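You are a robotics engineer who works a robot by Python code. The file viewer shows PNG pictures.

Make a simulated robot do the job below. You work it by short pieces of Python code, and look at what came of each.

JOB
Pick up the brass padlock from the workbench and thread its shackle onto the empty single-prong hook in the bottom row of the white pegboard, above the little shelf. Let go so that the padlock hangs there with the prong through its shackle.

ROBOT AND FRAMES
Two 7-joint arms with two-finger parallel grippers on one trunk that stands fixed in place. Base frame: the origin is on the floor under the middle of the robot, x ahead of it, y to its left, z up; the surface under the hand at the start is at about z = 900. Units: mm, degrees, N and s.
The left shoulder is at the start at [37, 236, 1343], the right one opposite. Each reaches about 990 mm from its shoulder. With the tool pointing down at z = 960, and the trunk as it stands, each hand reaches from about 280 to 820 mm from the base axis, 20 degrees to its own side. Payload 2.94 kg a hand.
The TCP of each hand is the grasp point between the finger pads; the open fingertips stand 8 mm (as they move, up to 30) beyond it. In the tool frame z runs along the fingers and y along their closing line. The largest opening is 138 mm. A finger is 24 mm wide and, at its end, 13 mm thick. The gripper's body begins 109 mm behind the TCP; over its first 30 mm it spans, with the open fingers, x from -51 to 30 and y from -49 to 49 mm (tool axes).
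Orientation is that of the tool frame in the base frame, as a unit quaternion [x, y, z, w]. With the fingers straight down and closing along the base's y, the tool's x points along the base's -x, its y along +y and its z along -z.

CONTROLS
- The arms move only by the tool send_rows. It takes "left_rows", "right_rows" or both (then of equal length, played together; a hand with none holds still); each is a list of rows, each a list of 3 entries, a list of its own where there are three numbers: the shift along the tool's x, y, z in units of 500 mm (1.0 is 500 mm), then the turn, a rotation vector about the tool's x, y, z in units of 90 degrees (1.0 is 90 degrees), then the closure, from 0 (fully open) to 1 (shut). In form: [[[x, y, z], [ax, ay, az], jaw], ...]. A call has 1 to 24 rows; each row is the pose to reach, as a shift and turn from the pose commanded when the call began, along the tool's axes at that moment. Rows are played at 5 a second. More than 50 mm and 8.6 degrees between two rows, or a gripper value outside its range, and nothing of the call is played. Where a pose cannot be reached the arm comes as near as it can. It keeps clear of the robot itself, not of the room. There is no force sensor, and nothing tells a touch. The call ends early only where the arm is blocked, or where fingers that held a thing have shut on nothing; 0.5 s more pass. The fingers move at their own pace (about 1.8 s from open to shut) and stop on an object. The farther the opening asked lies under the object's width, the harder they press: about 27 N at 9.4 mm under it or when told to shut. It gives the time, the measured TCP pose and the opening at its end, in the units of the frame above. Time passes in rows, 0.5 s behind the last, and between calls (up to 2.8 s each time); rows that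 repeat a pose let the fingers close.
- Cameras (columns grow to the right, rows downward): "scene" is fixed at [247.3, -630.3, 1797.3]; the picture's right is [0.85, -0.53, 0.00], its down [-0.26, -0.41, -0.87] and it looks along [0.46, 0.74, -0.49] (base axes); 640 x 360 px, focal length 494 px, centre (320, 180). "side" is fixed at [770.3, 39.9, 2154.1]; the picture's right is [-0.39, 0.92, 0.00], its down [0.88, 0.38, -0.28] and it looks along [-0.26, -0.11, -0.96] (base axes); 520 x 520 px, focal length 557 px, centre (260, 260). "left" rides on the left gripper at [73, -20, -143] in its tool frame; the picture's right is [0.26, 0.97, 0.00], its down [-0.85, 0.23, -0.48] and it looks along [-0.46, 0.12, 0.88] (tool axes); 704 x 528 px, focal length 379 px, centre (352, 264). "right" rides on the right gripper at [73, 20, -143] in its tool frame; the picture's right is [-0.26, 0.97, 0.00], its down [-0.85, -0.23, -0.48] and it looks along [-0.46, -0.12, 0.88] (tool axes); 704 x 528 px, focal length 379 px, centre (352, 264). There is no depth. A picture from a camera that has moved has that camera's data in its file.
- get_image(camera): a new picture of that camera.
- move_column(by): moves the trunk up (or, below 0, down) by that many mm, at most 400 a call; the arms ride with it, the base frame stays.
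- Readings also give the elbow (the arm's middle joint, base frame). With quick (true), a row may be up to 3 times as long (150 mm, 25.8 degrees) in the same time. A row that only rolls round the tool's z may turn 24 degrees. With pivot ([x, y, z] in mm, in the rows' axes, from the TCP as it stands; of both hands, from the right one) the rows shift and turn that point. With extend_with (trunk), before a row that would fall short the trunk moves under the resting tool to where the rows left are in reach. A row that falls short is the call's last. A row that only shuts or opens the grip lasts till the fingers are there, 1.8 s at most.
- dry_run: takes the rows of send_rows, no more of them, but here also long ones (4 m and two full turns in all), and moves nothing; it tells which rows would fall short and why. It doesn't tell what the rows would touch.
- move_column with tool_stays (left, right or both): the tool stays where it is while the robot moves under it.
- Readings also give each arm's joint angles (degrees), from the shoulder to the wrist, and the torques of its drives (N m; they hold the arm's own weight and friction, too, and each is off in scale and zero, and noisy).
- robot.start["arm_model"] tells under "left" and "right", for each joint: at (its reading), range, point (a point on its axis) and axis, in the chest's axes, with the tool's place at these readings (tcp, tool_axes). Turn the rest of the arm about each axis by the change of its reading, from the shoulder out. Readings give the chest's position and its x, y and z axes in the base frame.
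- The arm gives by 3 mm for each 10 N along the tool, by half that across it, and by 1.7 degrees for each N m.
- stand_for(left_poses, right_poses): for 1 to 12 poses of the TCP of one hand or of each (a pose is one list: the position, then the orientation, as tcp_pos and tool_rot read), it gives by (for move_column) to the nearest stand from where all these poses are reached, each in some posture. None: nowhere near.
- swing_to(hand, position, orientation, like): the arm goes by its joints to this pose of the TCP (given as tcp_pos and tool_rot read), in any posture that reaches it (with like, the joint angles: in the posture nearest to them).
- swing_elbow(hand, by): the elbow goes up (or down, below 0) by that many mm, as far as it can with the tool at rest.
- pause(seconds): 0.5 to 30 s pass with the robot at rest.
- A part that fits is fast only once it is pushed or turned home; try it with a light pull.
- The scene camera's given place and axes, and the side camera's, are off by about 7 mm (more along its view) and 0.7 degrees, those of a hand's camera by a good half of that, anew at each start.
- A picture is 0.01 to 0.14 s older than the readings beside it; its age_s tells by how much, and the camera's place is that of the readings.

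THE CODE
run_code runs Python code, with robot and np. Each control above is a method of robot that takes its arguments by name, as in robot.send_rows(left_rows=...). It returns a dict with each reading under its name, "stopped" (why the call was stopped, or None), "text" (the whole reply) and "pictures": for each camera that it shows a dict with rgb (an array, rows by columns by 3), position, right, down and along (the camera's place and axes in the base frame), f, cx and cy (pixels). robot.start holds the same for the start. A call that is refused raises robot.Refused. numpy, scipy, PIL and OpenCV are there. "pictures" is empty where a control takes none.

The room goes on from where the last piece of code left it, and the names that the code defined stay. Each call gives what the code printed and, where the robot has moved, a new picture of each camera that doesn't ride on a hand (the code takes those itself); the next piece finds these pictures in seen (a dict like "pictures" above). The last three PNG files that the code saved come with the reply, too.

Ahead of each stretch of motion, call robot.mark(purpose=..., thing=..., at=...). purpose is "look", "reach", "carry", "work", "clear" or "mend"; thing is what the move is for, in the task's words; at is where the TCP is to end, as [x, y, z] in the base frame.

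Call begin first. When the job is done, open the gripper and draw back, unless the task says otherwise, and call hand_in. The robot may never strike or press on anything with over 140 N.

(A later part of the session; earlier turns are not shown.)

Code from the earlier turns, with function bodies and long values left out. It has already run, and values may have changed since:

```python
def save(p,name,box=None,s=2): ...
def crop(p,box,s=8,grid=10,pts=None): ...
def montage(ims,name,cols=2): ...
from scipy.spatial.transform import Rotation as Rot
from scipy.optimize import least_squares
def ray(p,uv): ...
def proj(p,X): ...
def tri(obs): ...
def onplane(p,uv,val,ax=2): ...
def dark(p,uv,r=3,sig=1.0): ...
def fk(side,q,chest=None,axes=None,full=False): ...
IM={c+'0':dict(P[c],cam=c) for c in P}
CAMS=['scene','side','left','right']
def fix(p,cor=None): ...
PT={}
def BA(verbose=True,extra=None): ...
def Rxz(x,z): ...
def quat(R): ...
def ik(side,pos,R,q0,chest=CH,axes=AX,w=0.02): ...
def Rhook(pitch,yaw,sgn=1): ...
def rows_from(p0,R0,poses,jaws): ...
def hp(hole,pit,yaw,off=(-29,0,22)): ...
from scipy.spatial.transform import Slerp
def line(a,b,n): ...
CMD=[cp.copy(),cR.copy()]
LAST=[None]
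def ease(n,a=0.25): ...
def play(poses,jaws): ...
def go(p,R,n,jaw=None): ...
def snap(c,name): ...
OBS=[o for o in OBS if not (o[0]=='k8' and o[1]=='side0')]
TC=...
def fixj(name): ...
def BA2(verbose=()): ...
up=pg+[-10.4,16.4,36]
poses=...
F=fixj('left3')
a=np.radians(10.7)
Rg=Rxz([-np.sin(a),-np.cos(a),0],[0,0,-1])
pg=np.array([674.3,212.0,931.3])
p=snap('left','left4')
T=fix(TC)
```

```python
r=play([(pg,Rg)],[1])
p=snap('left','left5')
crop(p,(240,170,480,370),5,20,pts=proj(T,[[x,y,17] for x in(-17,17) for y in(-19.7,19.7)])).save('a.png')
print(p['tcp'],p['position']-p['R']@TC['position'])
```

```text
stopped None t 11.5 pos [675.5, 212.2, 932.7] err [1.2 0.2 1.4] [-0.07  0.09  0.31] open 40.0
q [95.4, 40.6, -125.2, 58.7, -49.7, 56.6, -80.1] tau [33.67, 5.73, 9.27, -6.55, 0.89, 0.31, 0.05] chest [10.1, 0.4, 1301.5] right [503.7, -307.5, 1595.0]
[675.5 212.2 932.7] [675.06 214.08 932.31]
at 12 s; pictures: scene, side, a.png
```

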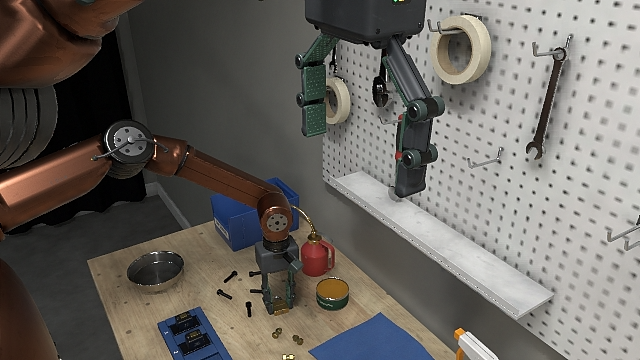

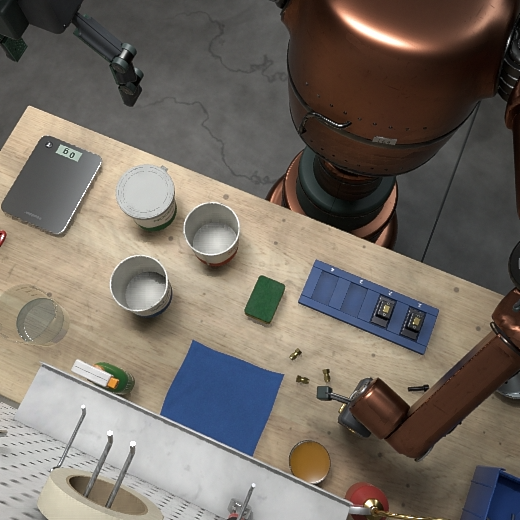

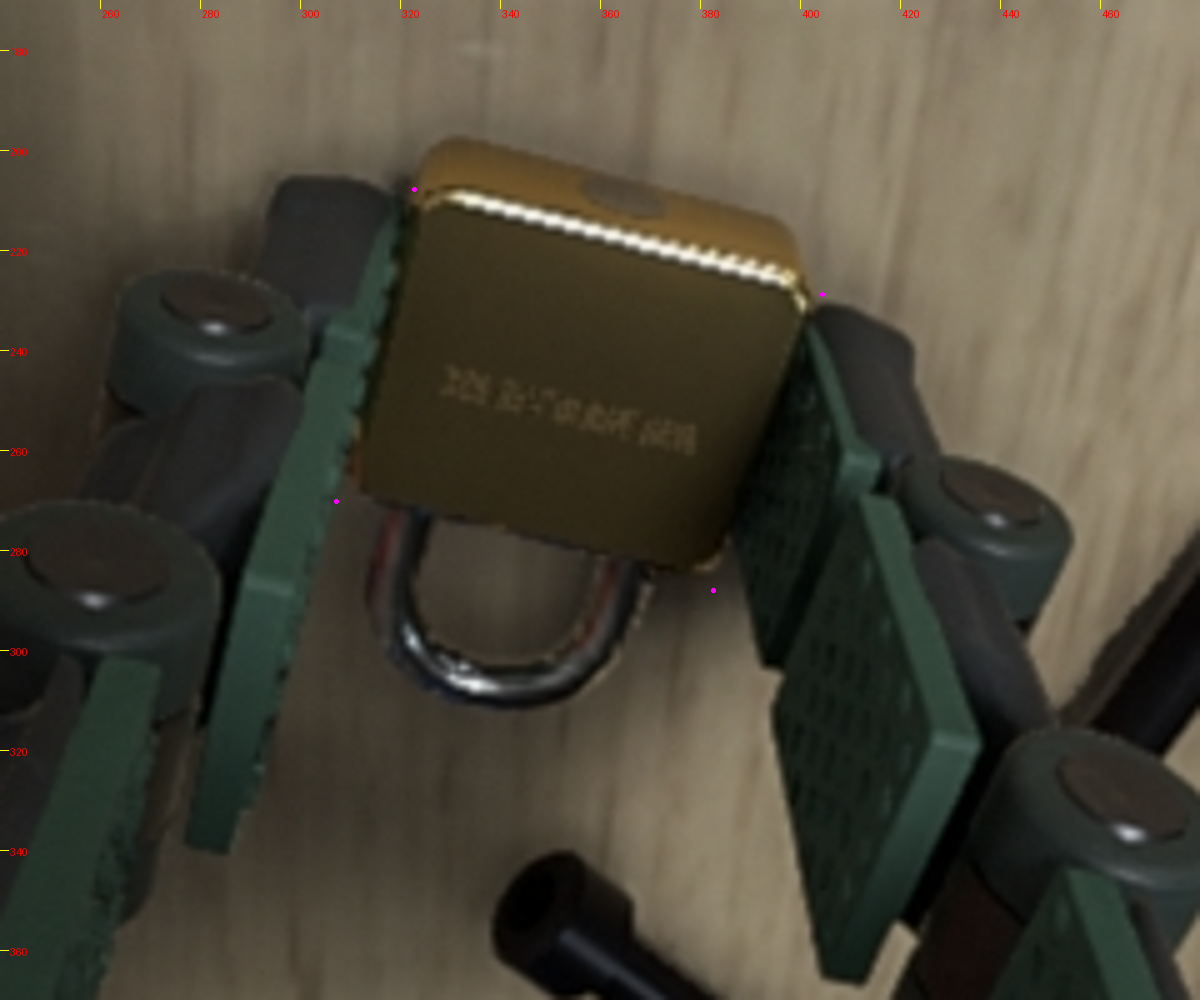

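```python
for uv in [(322.7,286),(359.3,290),(343,303.3),(341,311.6),(313,286),(368.5,292)]: print(uv,onplane(T,uv,25))
print(onplane(T,(345,277),18),onplane(T,(365,217.5),18))
OFF=np.array([-28,0,25.])
def bez(C,t):
    C=[np.array(c,float) for c in C]
    while len(C)>1: C=[a+(b-a)*t for a,b in zip(C,C[1:])]
    return C[0]
def carry(pit,yaw):
    pe,Re=hp([800,-160,1468],pit,yaw,OFF)
    C=[pg,pg+[0,0,230],pe+[-90,40,-60],pe]
    u=np.linspace(0,1,400);B=np.array([bez(C,t) for t in u]);S=np.r_[0,np.cumsum(np.linalg.norm(np.diff(B,axis=0),axis=1))]
    s=Slerp([0,1],Rot.from_matrix([Rg,Re]));out=[]
    for t in np.clip(ease(24,.22),0,1):
        out.append((bez(C,np.interp(t*S[-1],S,u)),s(np.clip((t-.06)/.94,0,1)).as_matrix()))
    return out
for pit,yaw in((40,-8),(40,-12),(43,-12),(38,-5)):
    W=carry(pit,yaw)
    rest=[hp([835,-161,1450],pit,yaw,OFF),hp([843,-161,1438],pit,yaw,OFF),hp([851,-161,1422],30,yaw,OFF),hp([865,-161,1419],17,yaw*.7,OFF),hp([885,-161,1413],3,yaw*.4,OFF),hp([800,-150,1413],3,yaw*.4,OFF)]
    L=W[1::2]+rest
    print(pit,yaw,robot.dry_run(left_rows=rows_from(CMD[0],CMD[1],L,[1]*len(L)))['text'])
W=carry(40,-10);q=np.array(LAST[0]['left_joint angles'])
for a,b in zip([tuple(CMD)]+W,W):
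    q,e=ik('left',b[0],b[1],q);J=fk('left',q,full=True)[2]
    print(b[0].round(0),round(np.linalg.norm(a[0]-b[0]),1),round(np.degrees(Rot.from_matrix(a[1].T@b[1]).magnitude()),1),q.round(0),J[5].round(0))
```

```text
(322.7, 286) [-28.93  -9.66  25.  ]
(359.3, 290) [-26.14   9.91  25.  ]
(343, 303.3) [-36.83   3.63  25.  ]
(341, 311.6) [-42.52   3.96  25.  ]
(313, 286) [-30.32 -14.67  25.  ]
(368.5, 292) [-26.04  15.04  25.  ]
[-16.32  -0.47  18.  ] [17.25  0.34 18.  ]
40 -8 every row is in reach
40 -12 every row is in reach
43 -12 left hand would fall short: row 13, 14 (row 13: joint 4 at its end (1 is at the shoulder); short by 6.0 mm and 0.0 degrees; another posture of the arm reaches the last pose; with extend_with the robot looks for a place from which the rows are in reach)
38 -5 every row is in reach
[674. 212. 938.] 6.7 0.0 [  96.   40. -125.   59.  -50.   57.  -80.] [ 674.  212. 1195.]
[674. 211. 951.] 13.2 0.0 [  97.   41. -125.   59.  -50.   58.  -80.] [ 674.  211. 1208.]
[674. 209. 971.] 19.7 0.0 [  99.   42. -125.   60.  -50.   59.  -80.] [ 674.  209. 1228.]
[674. 204. 996.] 26.1 3.9 [ 102.   43. -125.   64.  -52.   59.  -80.] [ 666.  199. 1253.]
[ 674.  195. 1028.] 32.6 5.1 [ 106.   44. -125.   67.  -54.   59.  -80.] [ 655.  183. 1284.]
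[ 675.  182. 1060.] 34.3 5.4 [ 110.   44. -125.   70.  -56.   59.  -81.] [ 644.  165. 1314.]
[ 675.  167. 1090.] 34.3 5.4 [ 113.   44. -125.   72.  -58.   59.  -82.] [ 632.  146. 1343.]
[ 676.  150. 1120.] 34.3 5.4 [ 117.   43. -124.   73.  -60.   60.  -83.] [ 620.  125. 1370.]
[ 677.  132. 1149.] 34.3 5.4 [ 120.   43. -124.   74.  -61.   60.  -84.] [ 608.  105. 1395.]
[ 678.  112. 1177.] 34.3 5.4 [ 123.   42. -123.   75.  -63.   61.  -86.] [ 597.   84. 1419.]
[ 680.   92. 1204.] 34.3 5.4 [ 125.   40. -122.   75.  -64.   61.  -89.] [ 586.   63. 1442.]
[ 682.   70. 1231.] 34.3 5.4 [ 127.   39. -121.   74.  -65.   62.  -91.] [ 576.   42. 1463.]
[ 685.   48. 1257.] 34.3 5.4 [ 129.   38. -119.   73.  -65.   62.  -94.] [ 567.   22. 1484.]
[ 688.   25. 1282.] 34.3 5.4 [ 131.   36. -118.   72.  -66.   62.  -97.] [ 558.    2. 1503.]
[ 692.    1. 1307.] 34.3 5.4 [ 132.   34. -117.   69.  -67.   63. -101.] [ 551.  -18. 1521.]
[ 696.  -23. 1331.] 34.3 5.4 [ 134.   32. -116.   67.  -67.   63. -105.] [ 545.  -36. 1539.]
[ 702.  -47. 1355.] 34.3 5.4 [ 134.   30. -114.   64.  -67.   62. -110.] [ 541.  -54. 1556.]
[ 709.  -71. 1378.] 34.3 5.4 [ 135.   28. -113.   60.  -68.   62. -115.] [ 540.  -71. 1572.]
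[ 717.  -95. 1401.] 34.3 5.4 [ 135.   26. -112.   55.  -68.   62. -121.] [ 540.  -87. 1587.]
[ 728. -117. 1423.] 32.6 5.1 [ 135.   23. -110.   49.  -67.   62. -128.] [ 544. -101. 1602.]
[ 739. -134. 1439.] 26.1 4.1 [ 134.   20. -109.   43.  -67.   61. -134.] [ 551. -111. 1613.]
[ 750. -145. 1451.] 19.6 3.1 [ 133.   18. -108.   38.  -66.   61. -140.] [ 559. -116. 1621.]
[ 758. -151. 1459.] 13.2 2.1 [ 132.   16. -108.   33.  -65.   61. -144.] [ 565. -119. 1626.]
[ 763. -154. 1463.] 6.7 1.0 [ 131.   15. -107.   31.  -65.   61. -146.] [ 570. -119. 1628.]
at 12 s; pictures: scene, side
```

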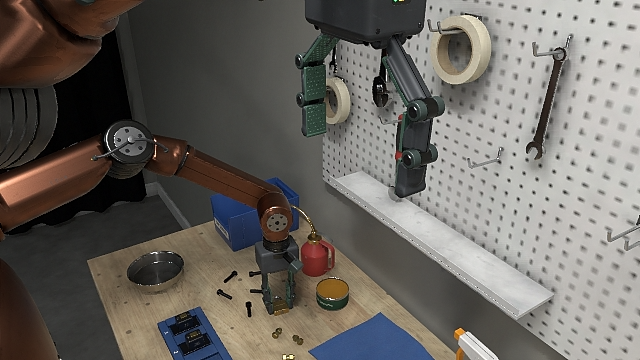

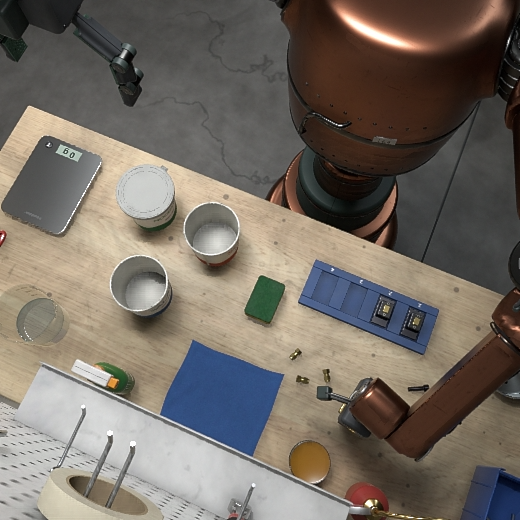

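```python
PIT,YAW=36,-10
pe,Re=hp([788,-125,1404],PIT,YAW,OFF)
def bezpath(C,Ra,Rb,n,a=.22,lag=0.):
    u=np.linspace(0,1,400);B=np.array([bez(C,t) for t in u]);S=np.r_[0,np.cumsum(np.linalg.norm(np.diff(B,axis=0),axis=1))]
    s=Slerp([0,1],Rot.from_matrix([Ra,Rb]))
    return [(bez(C,np.interp(t*S[-1],S,u)),s(np.clip((t-lag)/(1-lag),0,1)).as_matrix()) for t in np.clip(ease(n,a),0,1)]
W=bezpath([pg,pg+[0,0,200],pe+[-45,85,-100],pe],Rg,Re,24,lag=.06)
robot.mark(purpose='carry',thing='brass padlock',at=pe.tolist())
r=play(W,[1]*24)
p=snap('left','left6');snap('scene','scene6');snap('side','side6');snap('right','right6')
print(p['tcp'],p['position']-p['R']@TC['position'],CMD[0])
save(p,'a.png',s=2)
HK=lambda:[PT[k] for k in('tip','bend','root','top')]
crop(p,(290,250,430,400),8,10,pts=proj(fix(p),HK())).save('b.png')
montage([crop(IM['scene6'],(400,130,520,220),7),crop(IM['side6'],(50,320,170,440),6),crop(IM['right6'],(490,330,620,470),5)],'c.png')
```

```text
stopped None t 17.4 pos [751.2, -117.6, 1394.9] err [-0.67  1.03 -1.14] [-0.3  -0.18  0.2 ] open 40.0
q [133.2, 26.0, -111.6, 58.7, -77.5, 48.6, -125.6] tau [31.0, 8.54, 9.38, -11.33, -0.13, -0.96, 0.04] chest [10.0, 0.2, 1301.1] right [503.8, -307.7, 1594.9]
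[ 751.2 -117.6 1394.9] [ 752.8  -117.89 1394.59] [ 751.87 -118.63 1396.04]
at 17 s; pictures: scene, side, a.png, b.png, c.png
```

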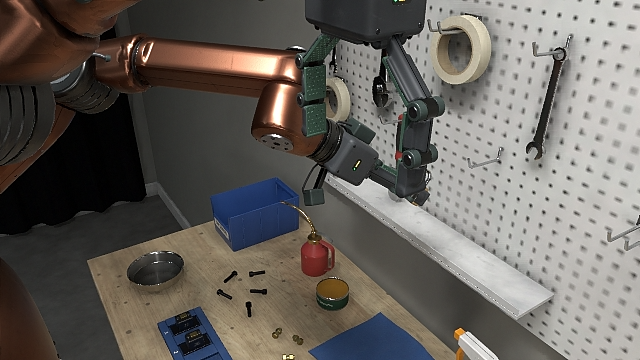

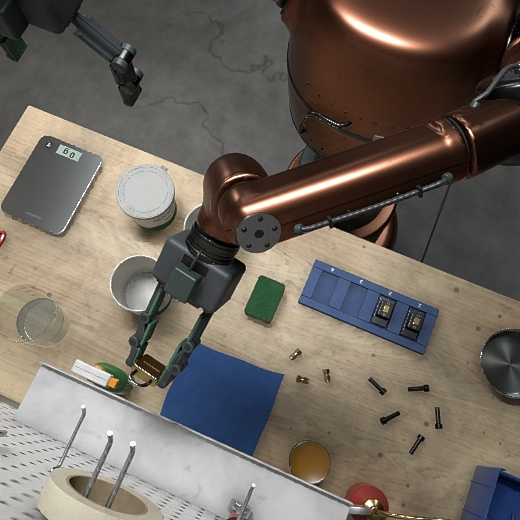

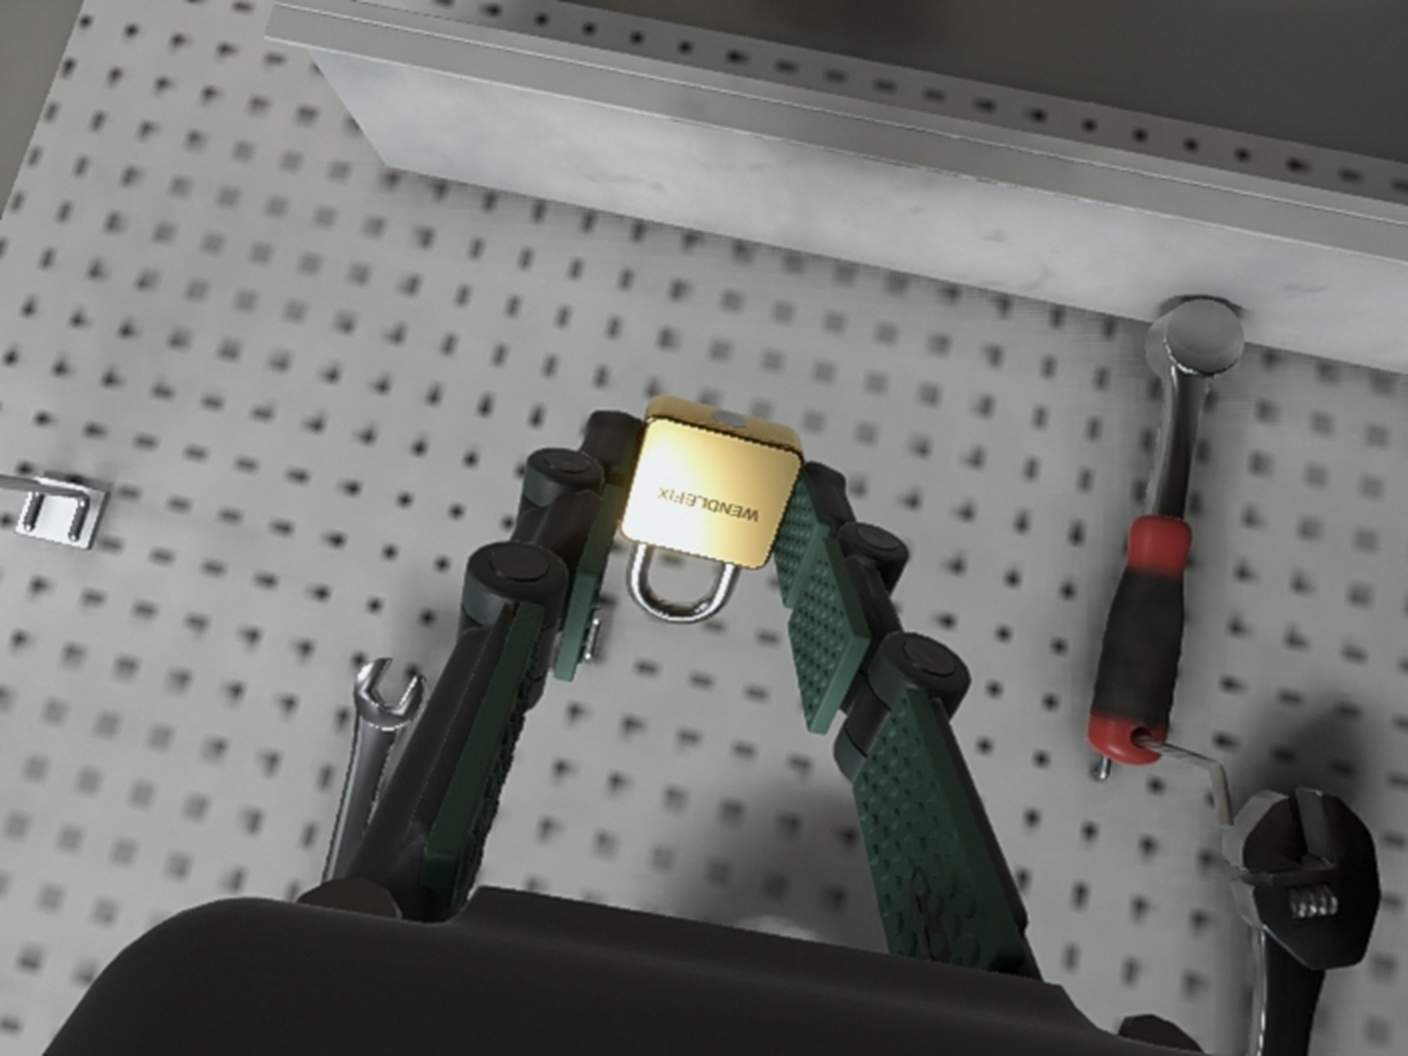

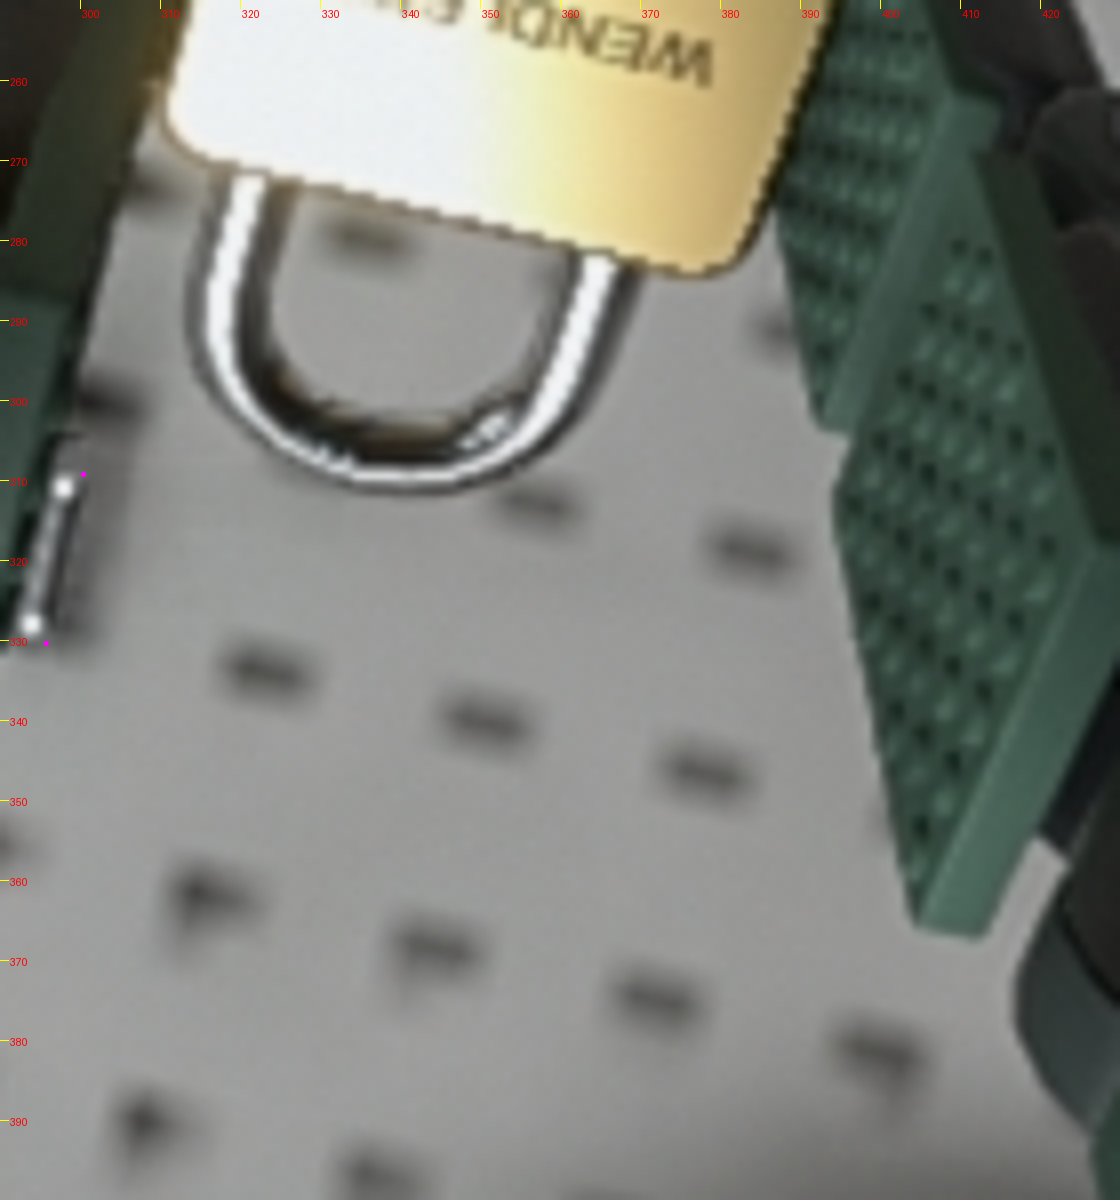

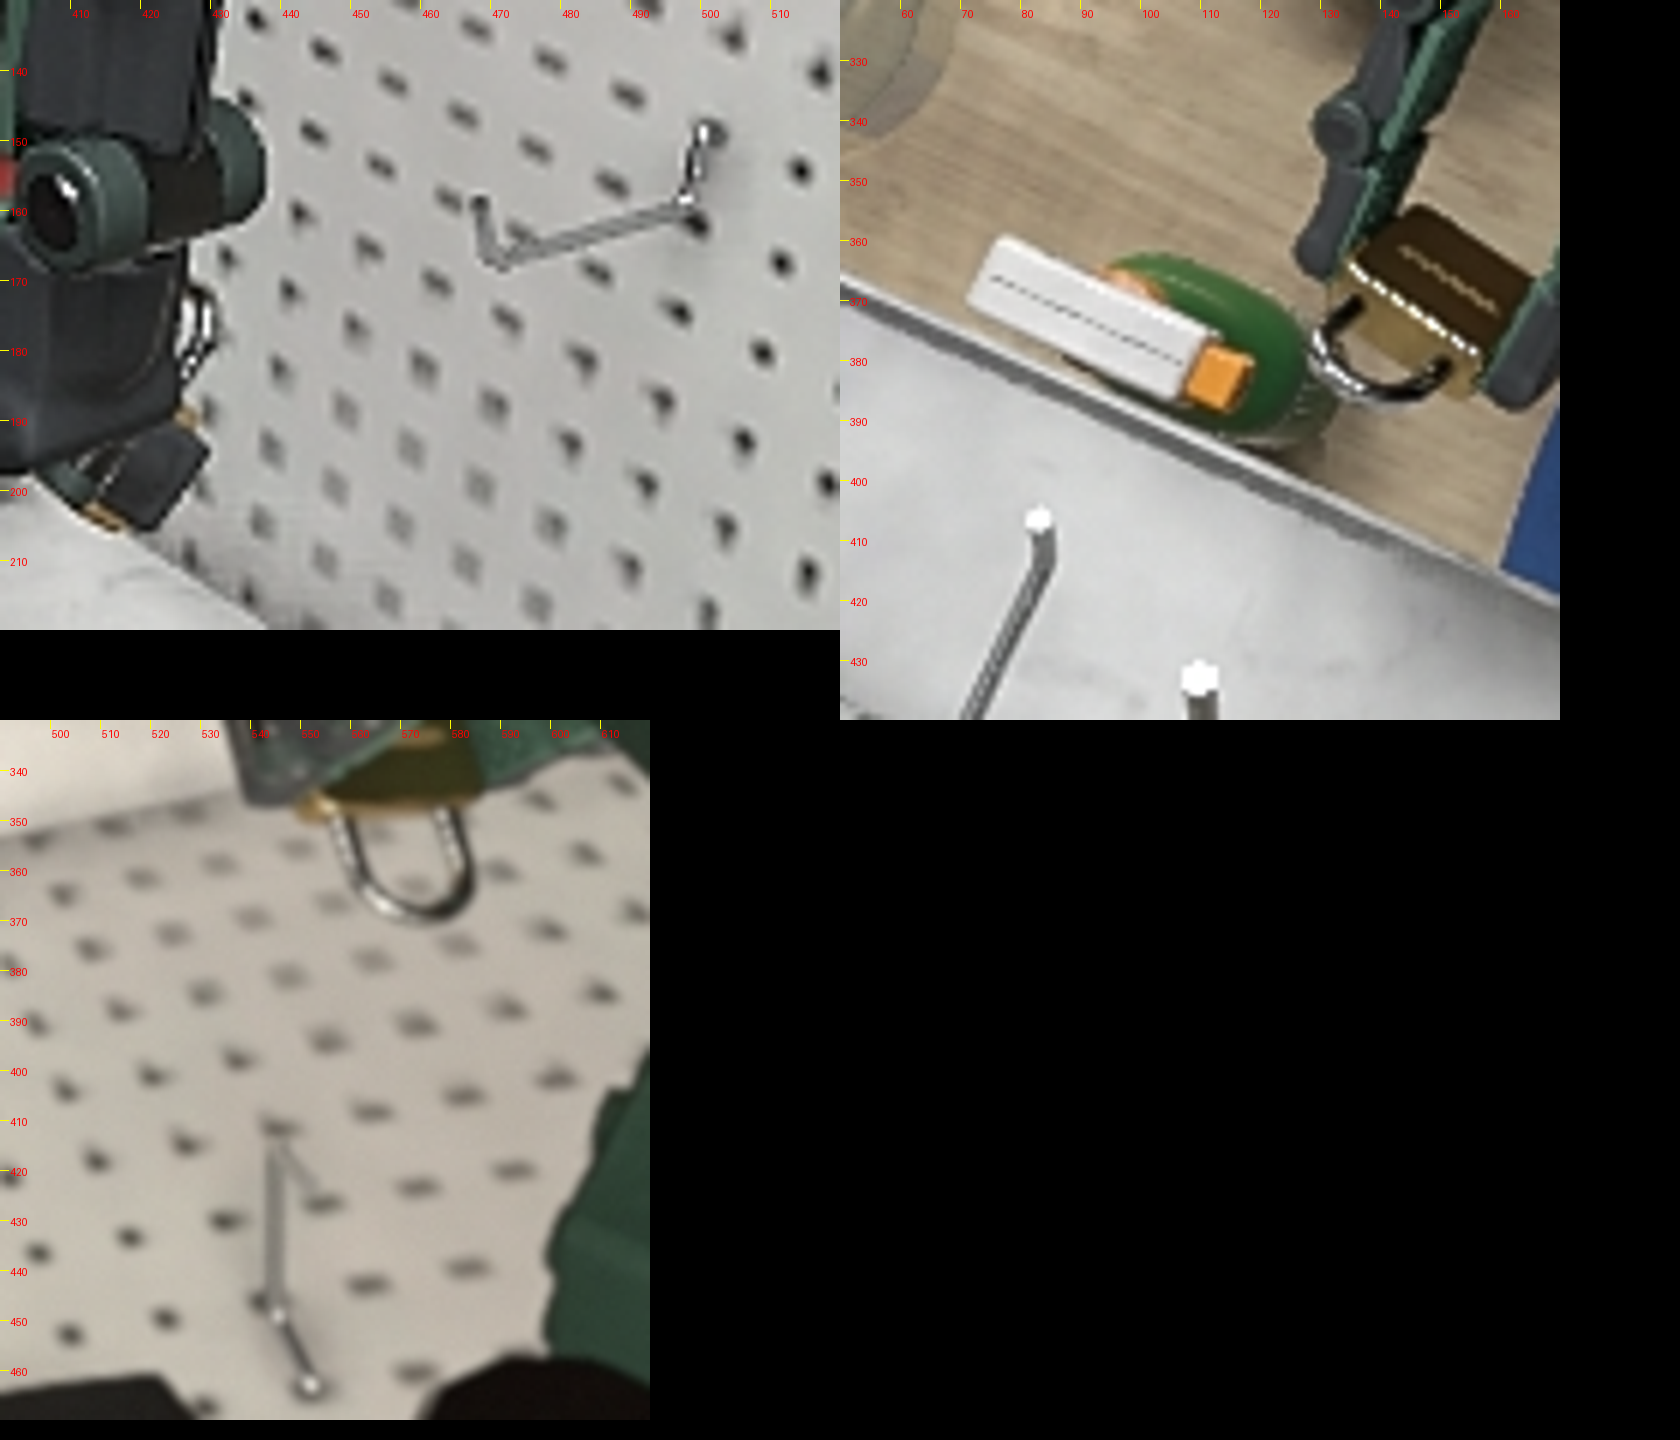

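```python
th=np.linspace(-np.pi/2,np.pi/2,11)
SH=np.array([[x,-12.3,25] for x in(-17,-20.5,-24)]+[[-27.5-12.3*np.cos(t),12.3*np.sin(t),25] for t in th]+[[x,12.3,25] for x in(-24,-20.5,-17)])
BD=np.array([[x,y,z] for x in(-16.8,17.6) for y in(-20,20) for z in(17.5,32.5)])
def hookpts():
    t,b,r_=PT['tip'],PT['bend'],PT['root']
    return np.array([t+(b-t)*s for s in(0,.5)]+[b+(r_-b)*s for s in np.linspace(0,1,5)])
def views(n,tcp=None,R=None,name='c.png',over=True):
    tcp=CMD[0] if tcp is None else tcp;R=CMD[1] if R is None else R
    X=np.vstack([tcp+SH@R.T,tcp+BD@R.T,hookpts()]);ims=[]
    for c,h in(('scene',40),('side',48),('right',60)):
        F=fixj(c+'0');m=(proj(F,tcp+R@OFF)+proj(F,PT['bend']))/2;m=m.astype(int)
        ims.append(crop(IM[c+str(n)],(m[0]-h,m[1]-h,m[0]+h,m[1]+h),360/h,10,pts=proj(F,X) if over else None))
    q=IM['left'+str(n)]
    ims.append(crop(q,(295,250,385,340),8,10,pts=np.vstack([proj(fix(TC),SH),proj(fix(TC),(hookpts()-tcp)@R)]) if over else None))
    montage(ims,name)
views(6)
def clear(tcp,R,H=None):
    t,b,r_=H if H is not None else (PT['tip'],PT['bend'],PT['root'])
    Hh=np.vstack([np.linspace(t,b,45),np.linspace(b,r_,130)]);L=(Hh-tcp)@R
    rho=np.where(L[:,0]<-27.5,np.hypot(L[:,0]+27.5,L[:,1]),np.abs(L[:,1]))
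    ds=np.hypot(rho-12.3,L[:,2]-25)-2.6-2.3
    db=np.linalg.norm(np.maximum(np.abs(L-[.4,0,25])-[17.2,20,7.5],0),axis=1)-2.3
    return ds.min(),db.min()
from scipy.optimize import minimize_scalar
t,b,r_=PT['tip'],PT['bend'],PT['root'];print(t,b,r_)
ut=(b-t)/np.linalg.norm(b-t);ur=(r_-b)/np.linalg.norm(r_-b)
for base,pit in [(t-ut*8,36),(t,36),(t+ut*7,36),(t+ut*14,36),(b,33),(b+ur*6,27),(b+ur*12,21),(b+ur*20,13),(b+ur*30,4)]:
    R=Rhook(pit,YAW,-1)
    ds=np.linspace(-8,8,65);c=[min(clear(base+R[:,0]*d-R@OFF,R)) for d in ds];d=ds[np.argmax(c)]
    print(pit,base,d,base+R[:,0]*d,round(max(c),1))
```

```text
[ 841.96 -161.14 1440.17] [ 851.4  -161.46 1421.13] [ 918.25 -161.52 1418.71]
36 [ 838.41 -161.02 1447.33] 4.5 [ 835.8  -160.56 1443.69] 8.1
36 [ 841.96 -161.14 1440.17] 1.5 [ 841.09 -160.99 1438.95] 5.4
36 [ 845.07 -161.25 1433.9 ] 0.75 [ 844.64 -161.17 1433.29] 4.8
36 [ 848.18 -161.35 1427.63] 0.0 [ 848.18 -161.35 1427.63] 5.5
33 [ 851.4  -161.46 1421.13] -2.0 [ 852.48 -161.65 1422.8 ] 6.7
27 [ 857.4  -161.47 1420.91] -0.5 [ 857.62 -161.51 1421.36] 5.9
21 [ 863.4  -161.47 1420.69] 0.25 [ 863.31 -161.46 1420.46] 5.9
13 [ 871.39 -161.48 1420.4 ] -0.25 [ 871.45 -161.49 1420.65] 6.8
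4 [ 881.39 -161.49 1420.04] -0.75 [ 881.44 -161.5  1420.79] 7.2
at 17 s; pictures: c.png
```

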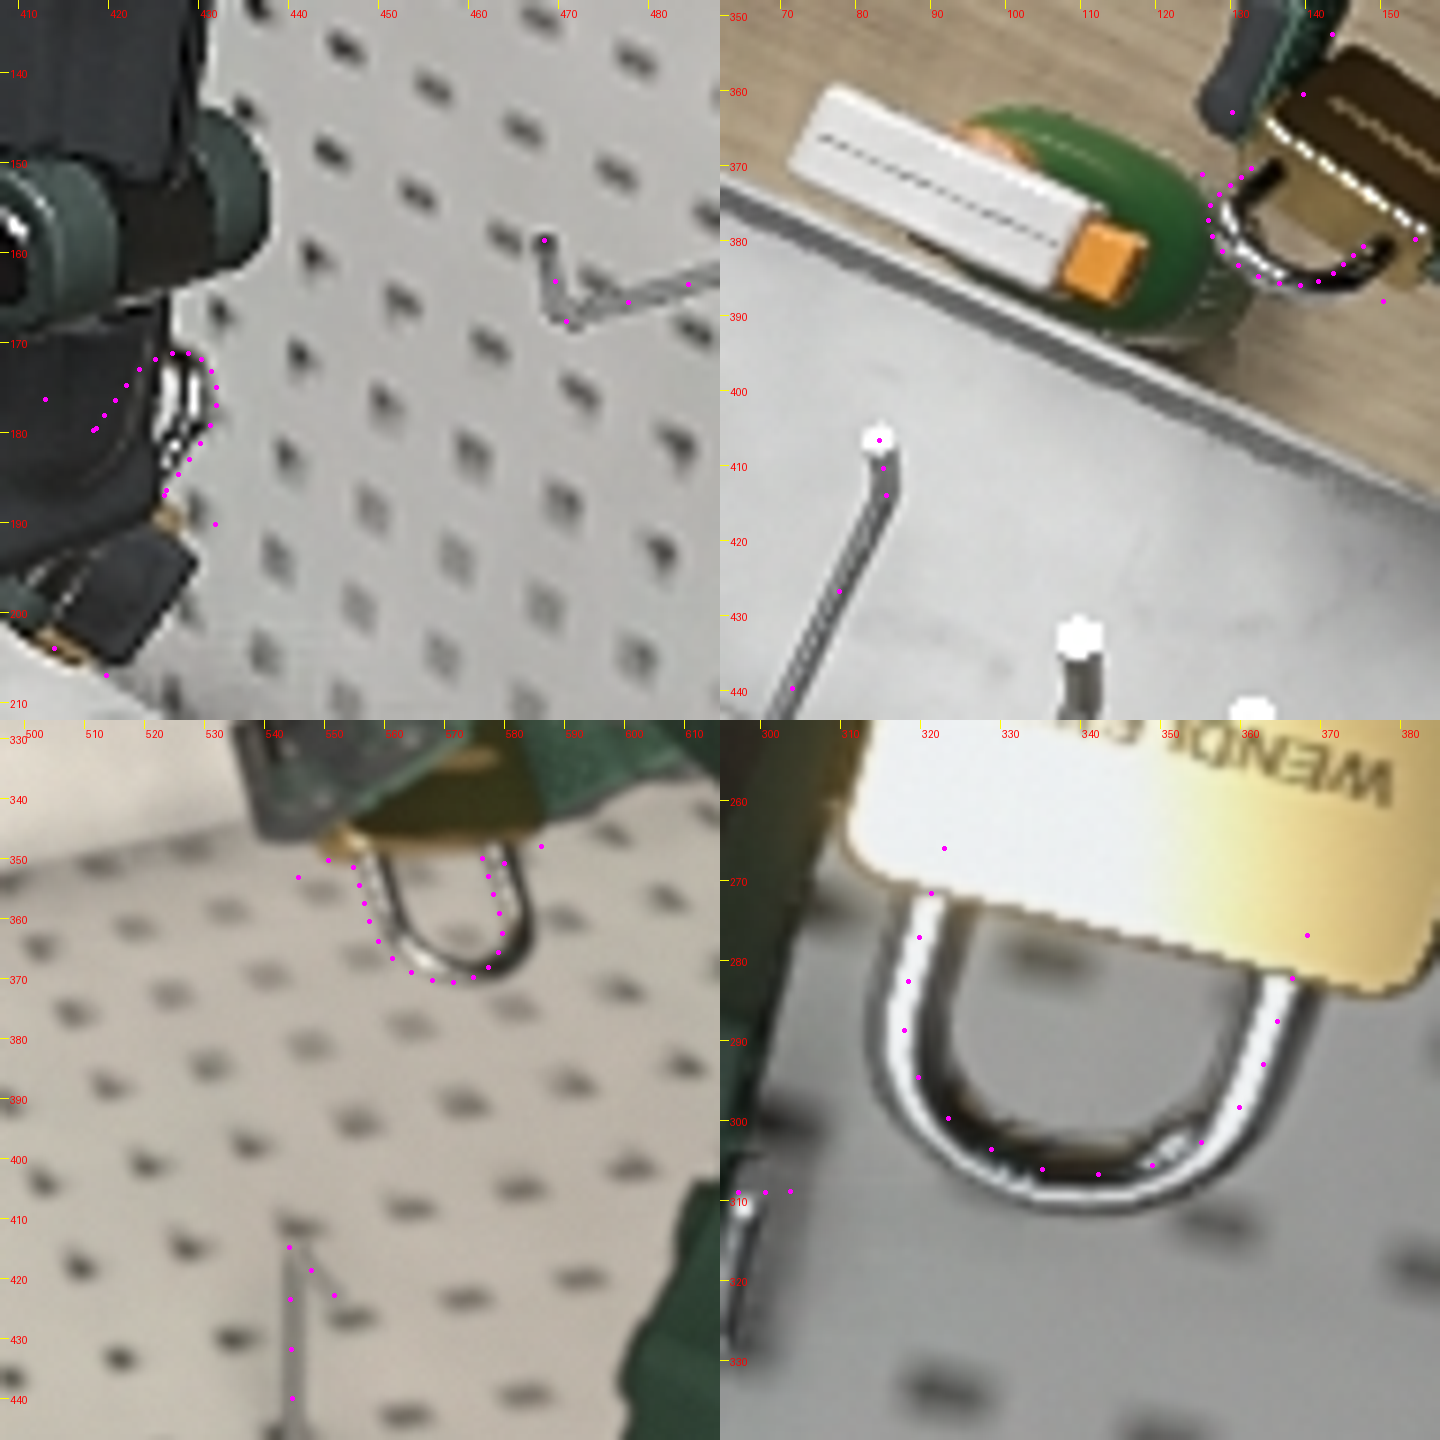

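```python
COMP=np.array([2,-2.5,1.5])
pe,Re=hp(np.array([827,-161,1445])+COMP,PIT,YAW,OFF)
W=bezpath([CMD[0],pe+[-28,6,-3],pe],CMD[1],Re,7,.35)
print([round(min(clear(a-COMP,b)),1) for a,b in W])
robot.mark(purpose='carry',thing='brass padlock',at=pe.tolist())
r=play(W,[1]*7)
def allsnap(n):
    for c in CAMS: snap(c,c+str(n))
    p=IM['left'+str(n)];print(p['tcp'],p['position']-p['R']@TC['position'],CMD[0])
allsnap(7)
views(7,CMD[0]-COMP,name='a.png');views(7,CMD[0]-COMP,name='b.png',over=False)
```

```text
[np.float64(58.3), np.float64(50.0), np.float64(39.0), np.float64(28.8), np.float64(19.4), np.float64(13.4), np.float64(11.2)]
stopped None t 19.3 pos [791.6, -155.8, 1437.6] err [-1.27  1.33 -0.94] [-0.3  -0.18  0.2 ] open 40.0
q [128.6, 14.9, -106.5, 32.2, -71.0, 55.4, -142.4] tau [31.68, 10.09, 6.65, -10.58, 0.17, -1.49, 0.1] chest [10.1, 0.1, 1301.1] right [503.8, -307.7, 1594.9]
[ 791.6 -155.8 1437.6] [ 791.4  -156.49 1437.89] [ 792.87 -157.13 1438.54]
at 19 s; pictures: scene, side, a.png, b.png
```

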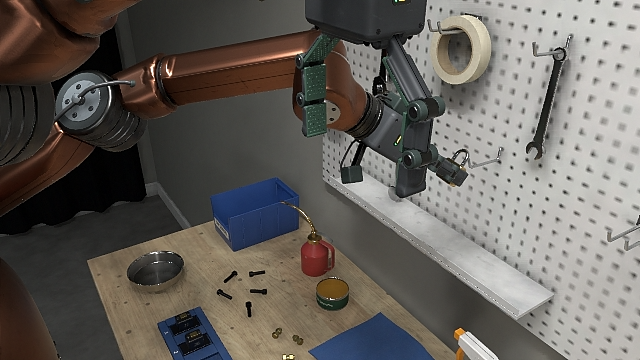

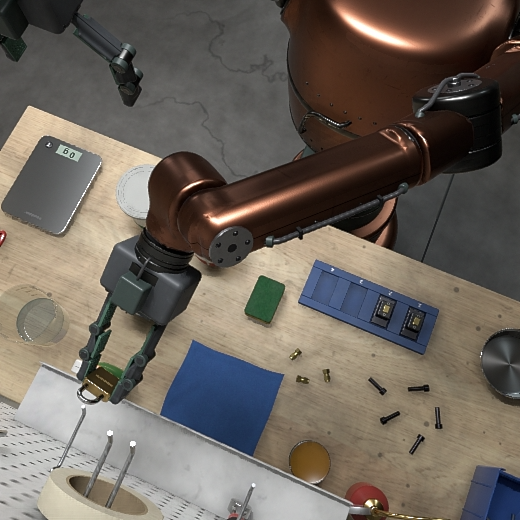

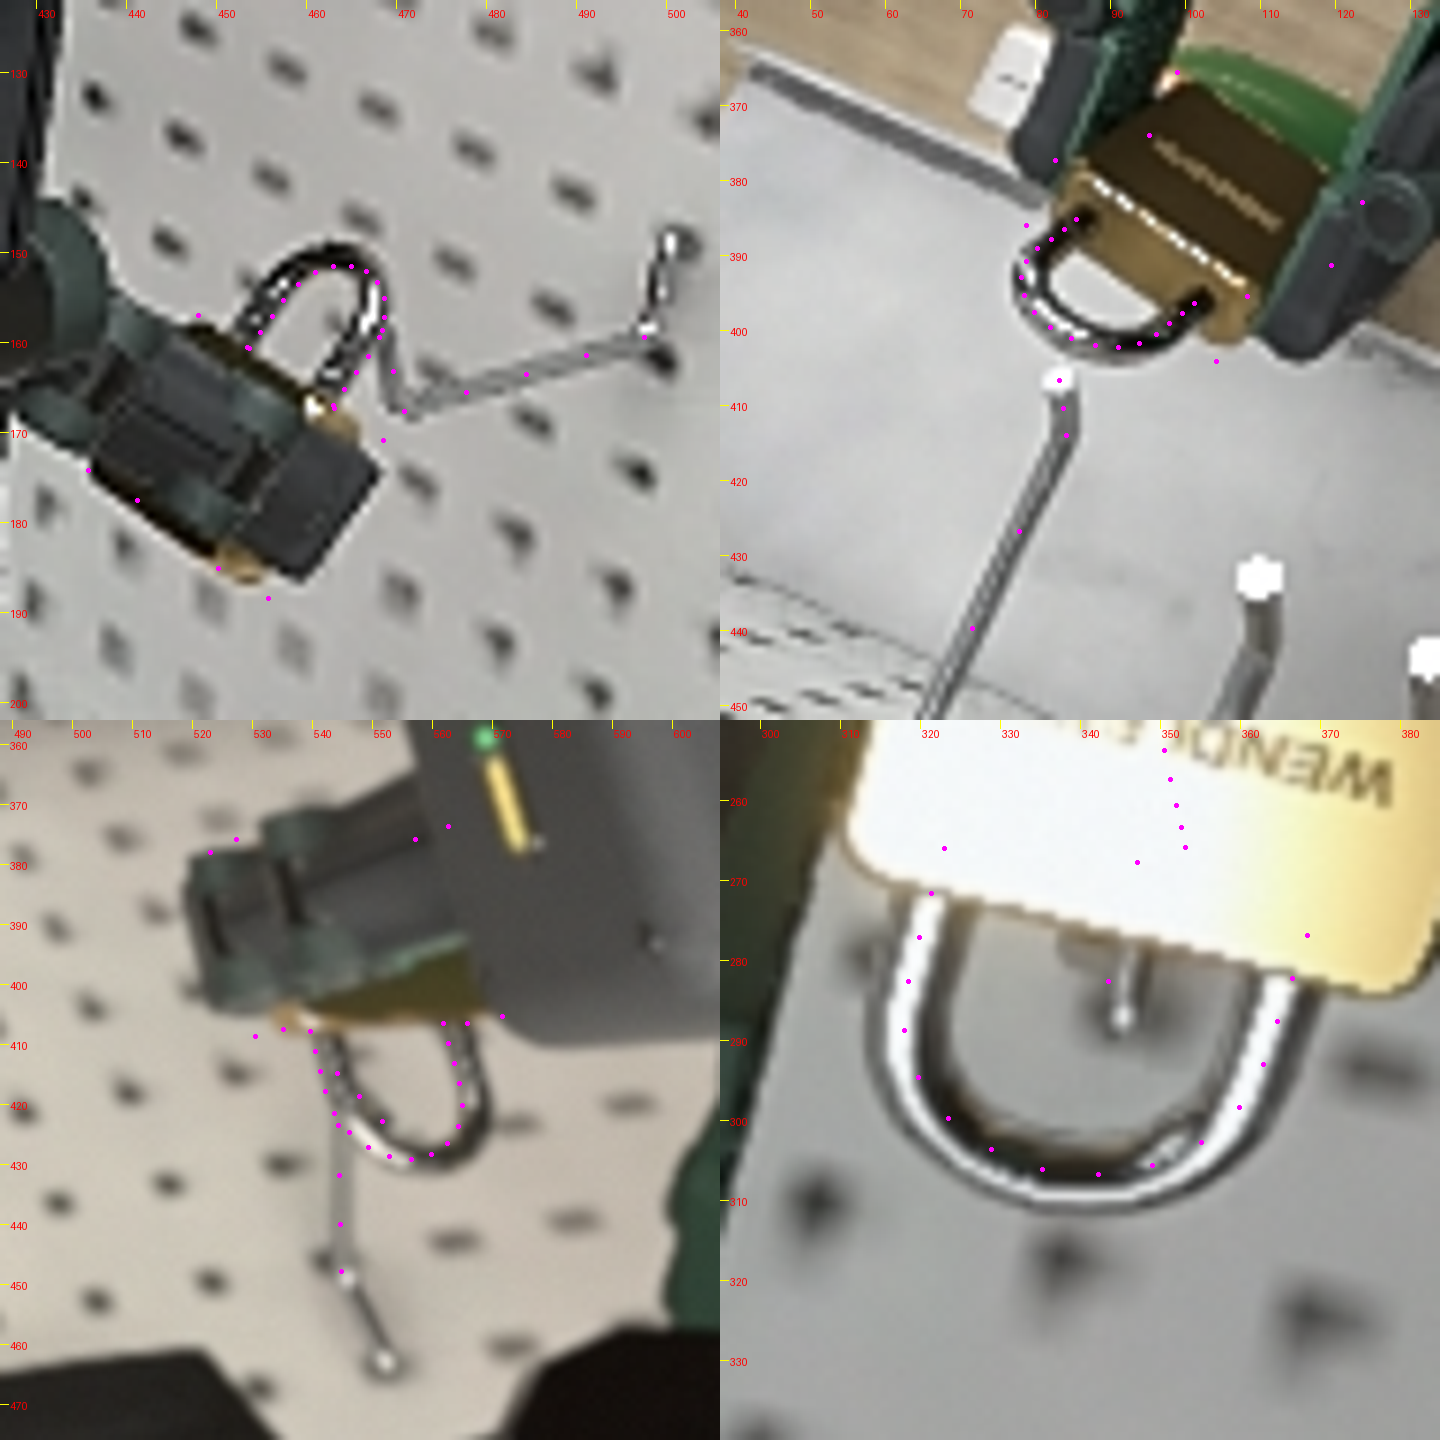

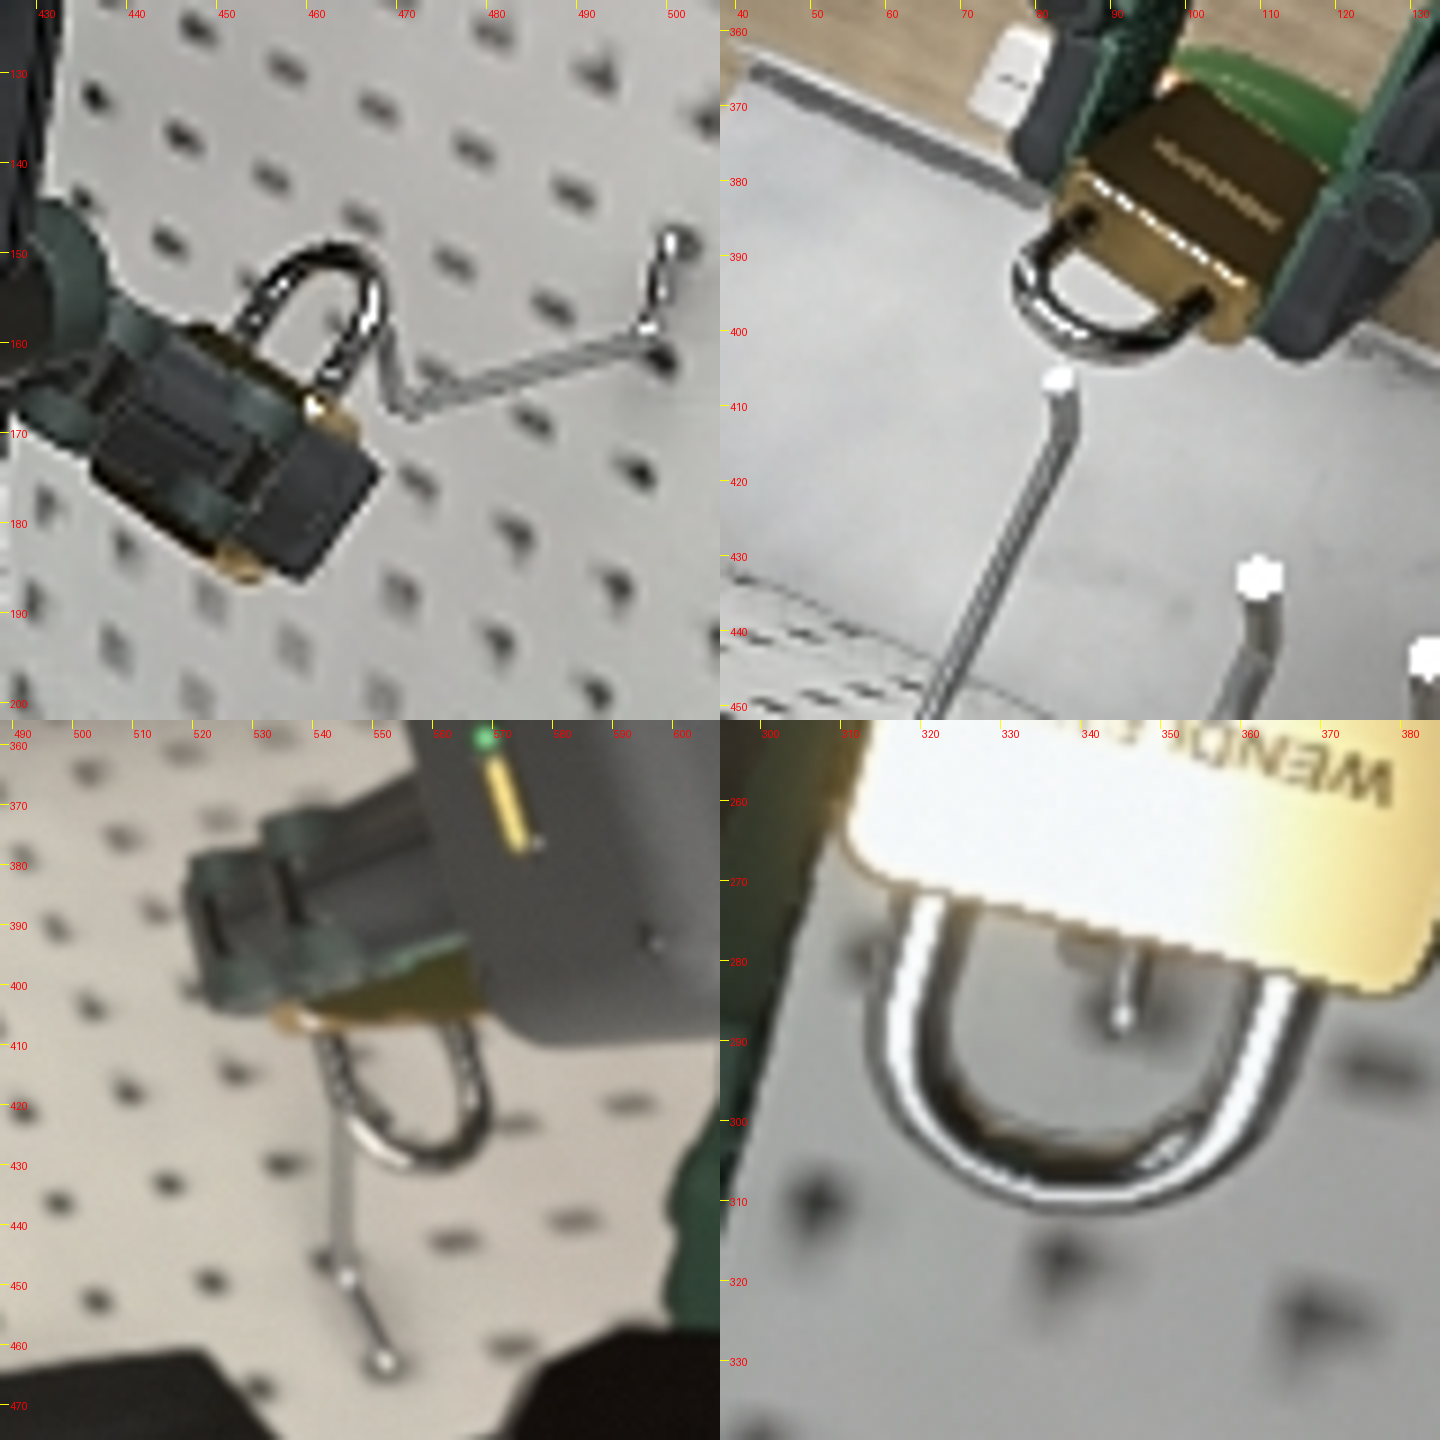

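```python
def solve_off(X,d):
    return least_squares(lambda e:np.concatenate([proj(fixj(c+'0'),X+e)-proj(fixj(c+'0'),X)-v for c,v in d.items()]),np.zeros(3)).x
e=solve_off(np.array([827,-161,1445.]),dict(scene=(-1.4,-1.0),side=(.8,-.3),right=(1.6,-.7)));print(e)
COMP=COMP-e
H=[(829,-160.6,1445),(832.5,-160.7,1444.3),(836.5,-160.8,1442.6),(840.2,-161,1439.8),(842.8,-161.1,1436.3),(844.3,-161.2,1433.8)]
W=[hp(np.array(h)+COMP,PIT,YAW,OFF) for h in H]
print([round(min(clear(a-COMP,b)),1) for a,b in W])
robot.mark(purpose='carry',thing='padlock shackle onto the empty single-prong hook',at=W[-1][0].tolist())
r=play(W,[1]*len(W))
allsnap(8)
views(8,CMD[0]-COMP,name='a.png');views(8,CMD[0]-COMP,name='b.png',over=False)
```

```text
[-1.17  1.4   0.83]
[np.float64(10.5), np.float64(8.8), np.float64(7.1), np.float64(5.6), np.float64(4.7), np.float64(4.8)]
stopped None t 21.0 pos [810.2, -158.6, 1426.8] err [-1.15  0.13  0.28] [-0.3  -0.18  0.2 ] open 40.0
q [125.9, 11.7, -106.0, 25.2, -70.2, 55.3, -146.4] tau [32.58, 10.11, 5.62, -10.19, 0.22, -1.62, 0.09] chest [10.1, 0.1, 1301.1] right [503.9, -307.7, 1594.9]
[ 810.2 -158.6 1426.8] [ 811.6  -157.39 1428.09] [ 811.35 -158.73 1426.52]
at 21 s; pictures: scene, side, a.png, b.png
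```

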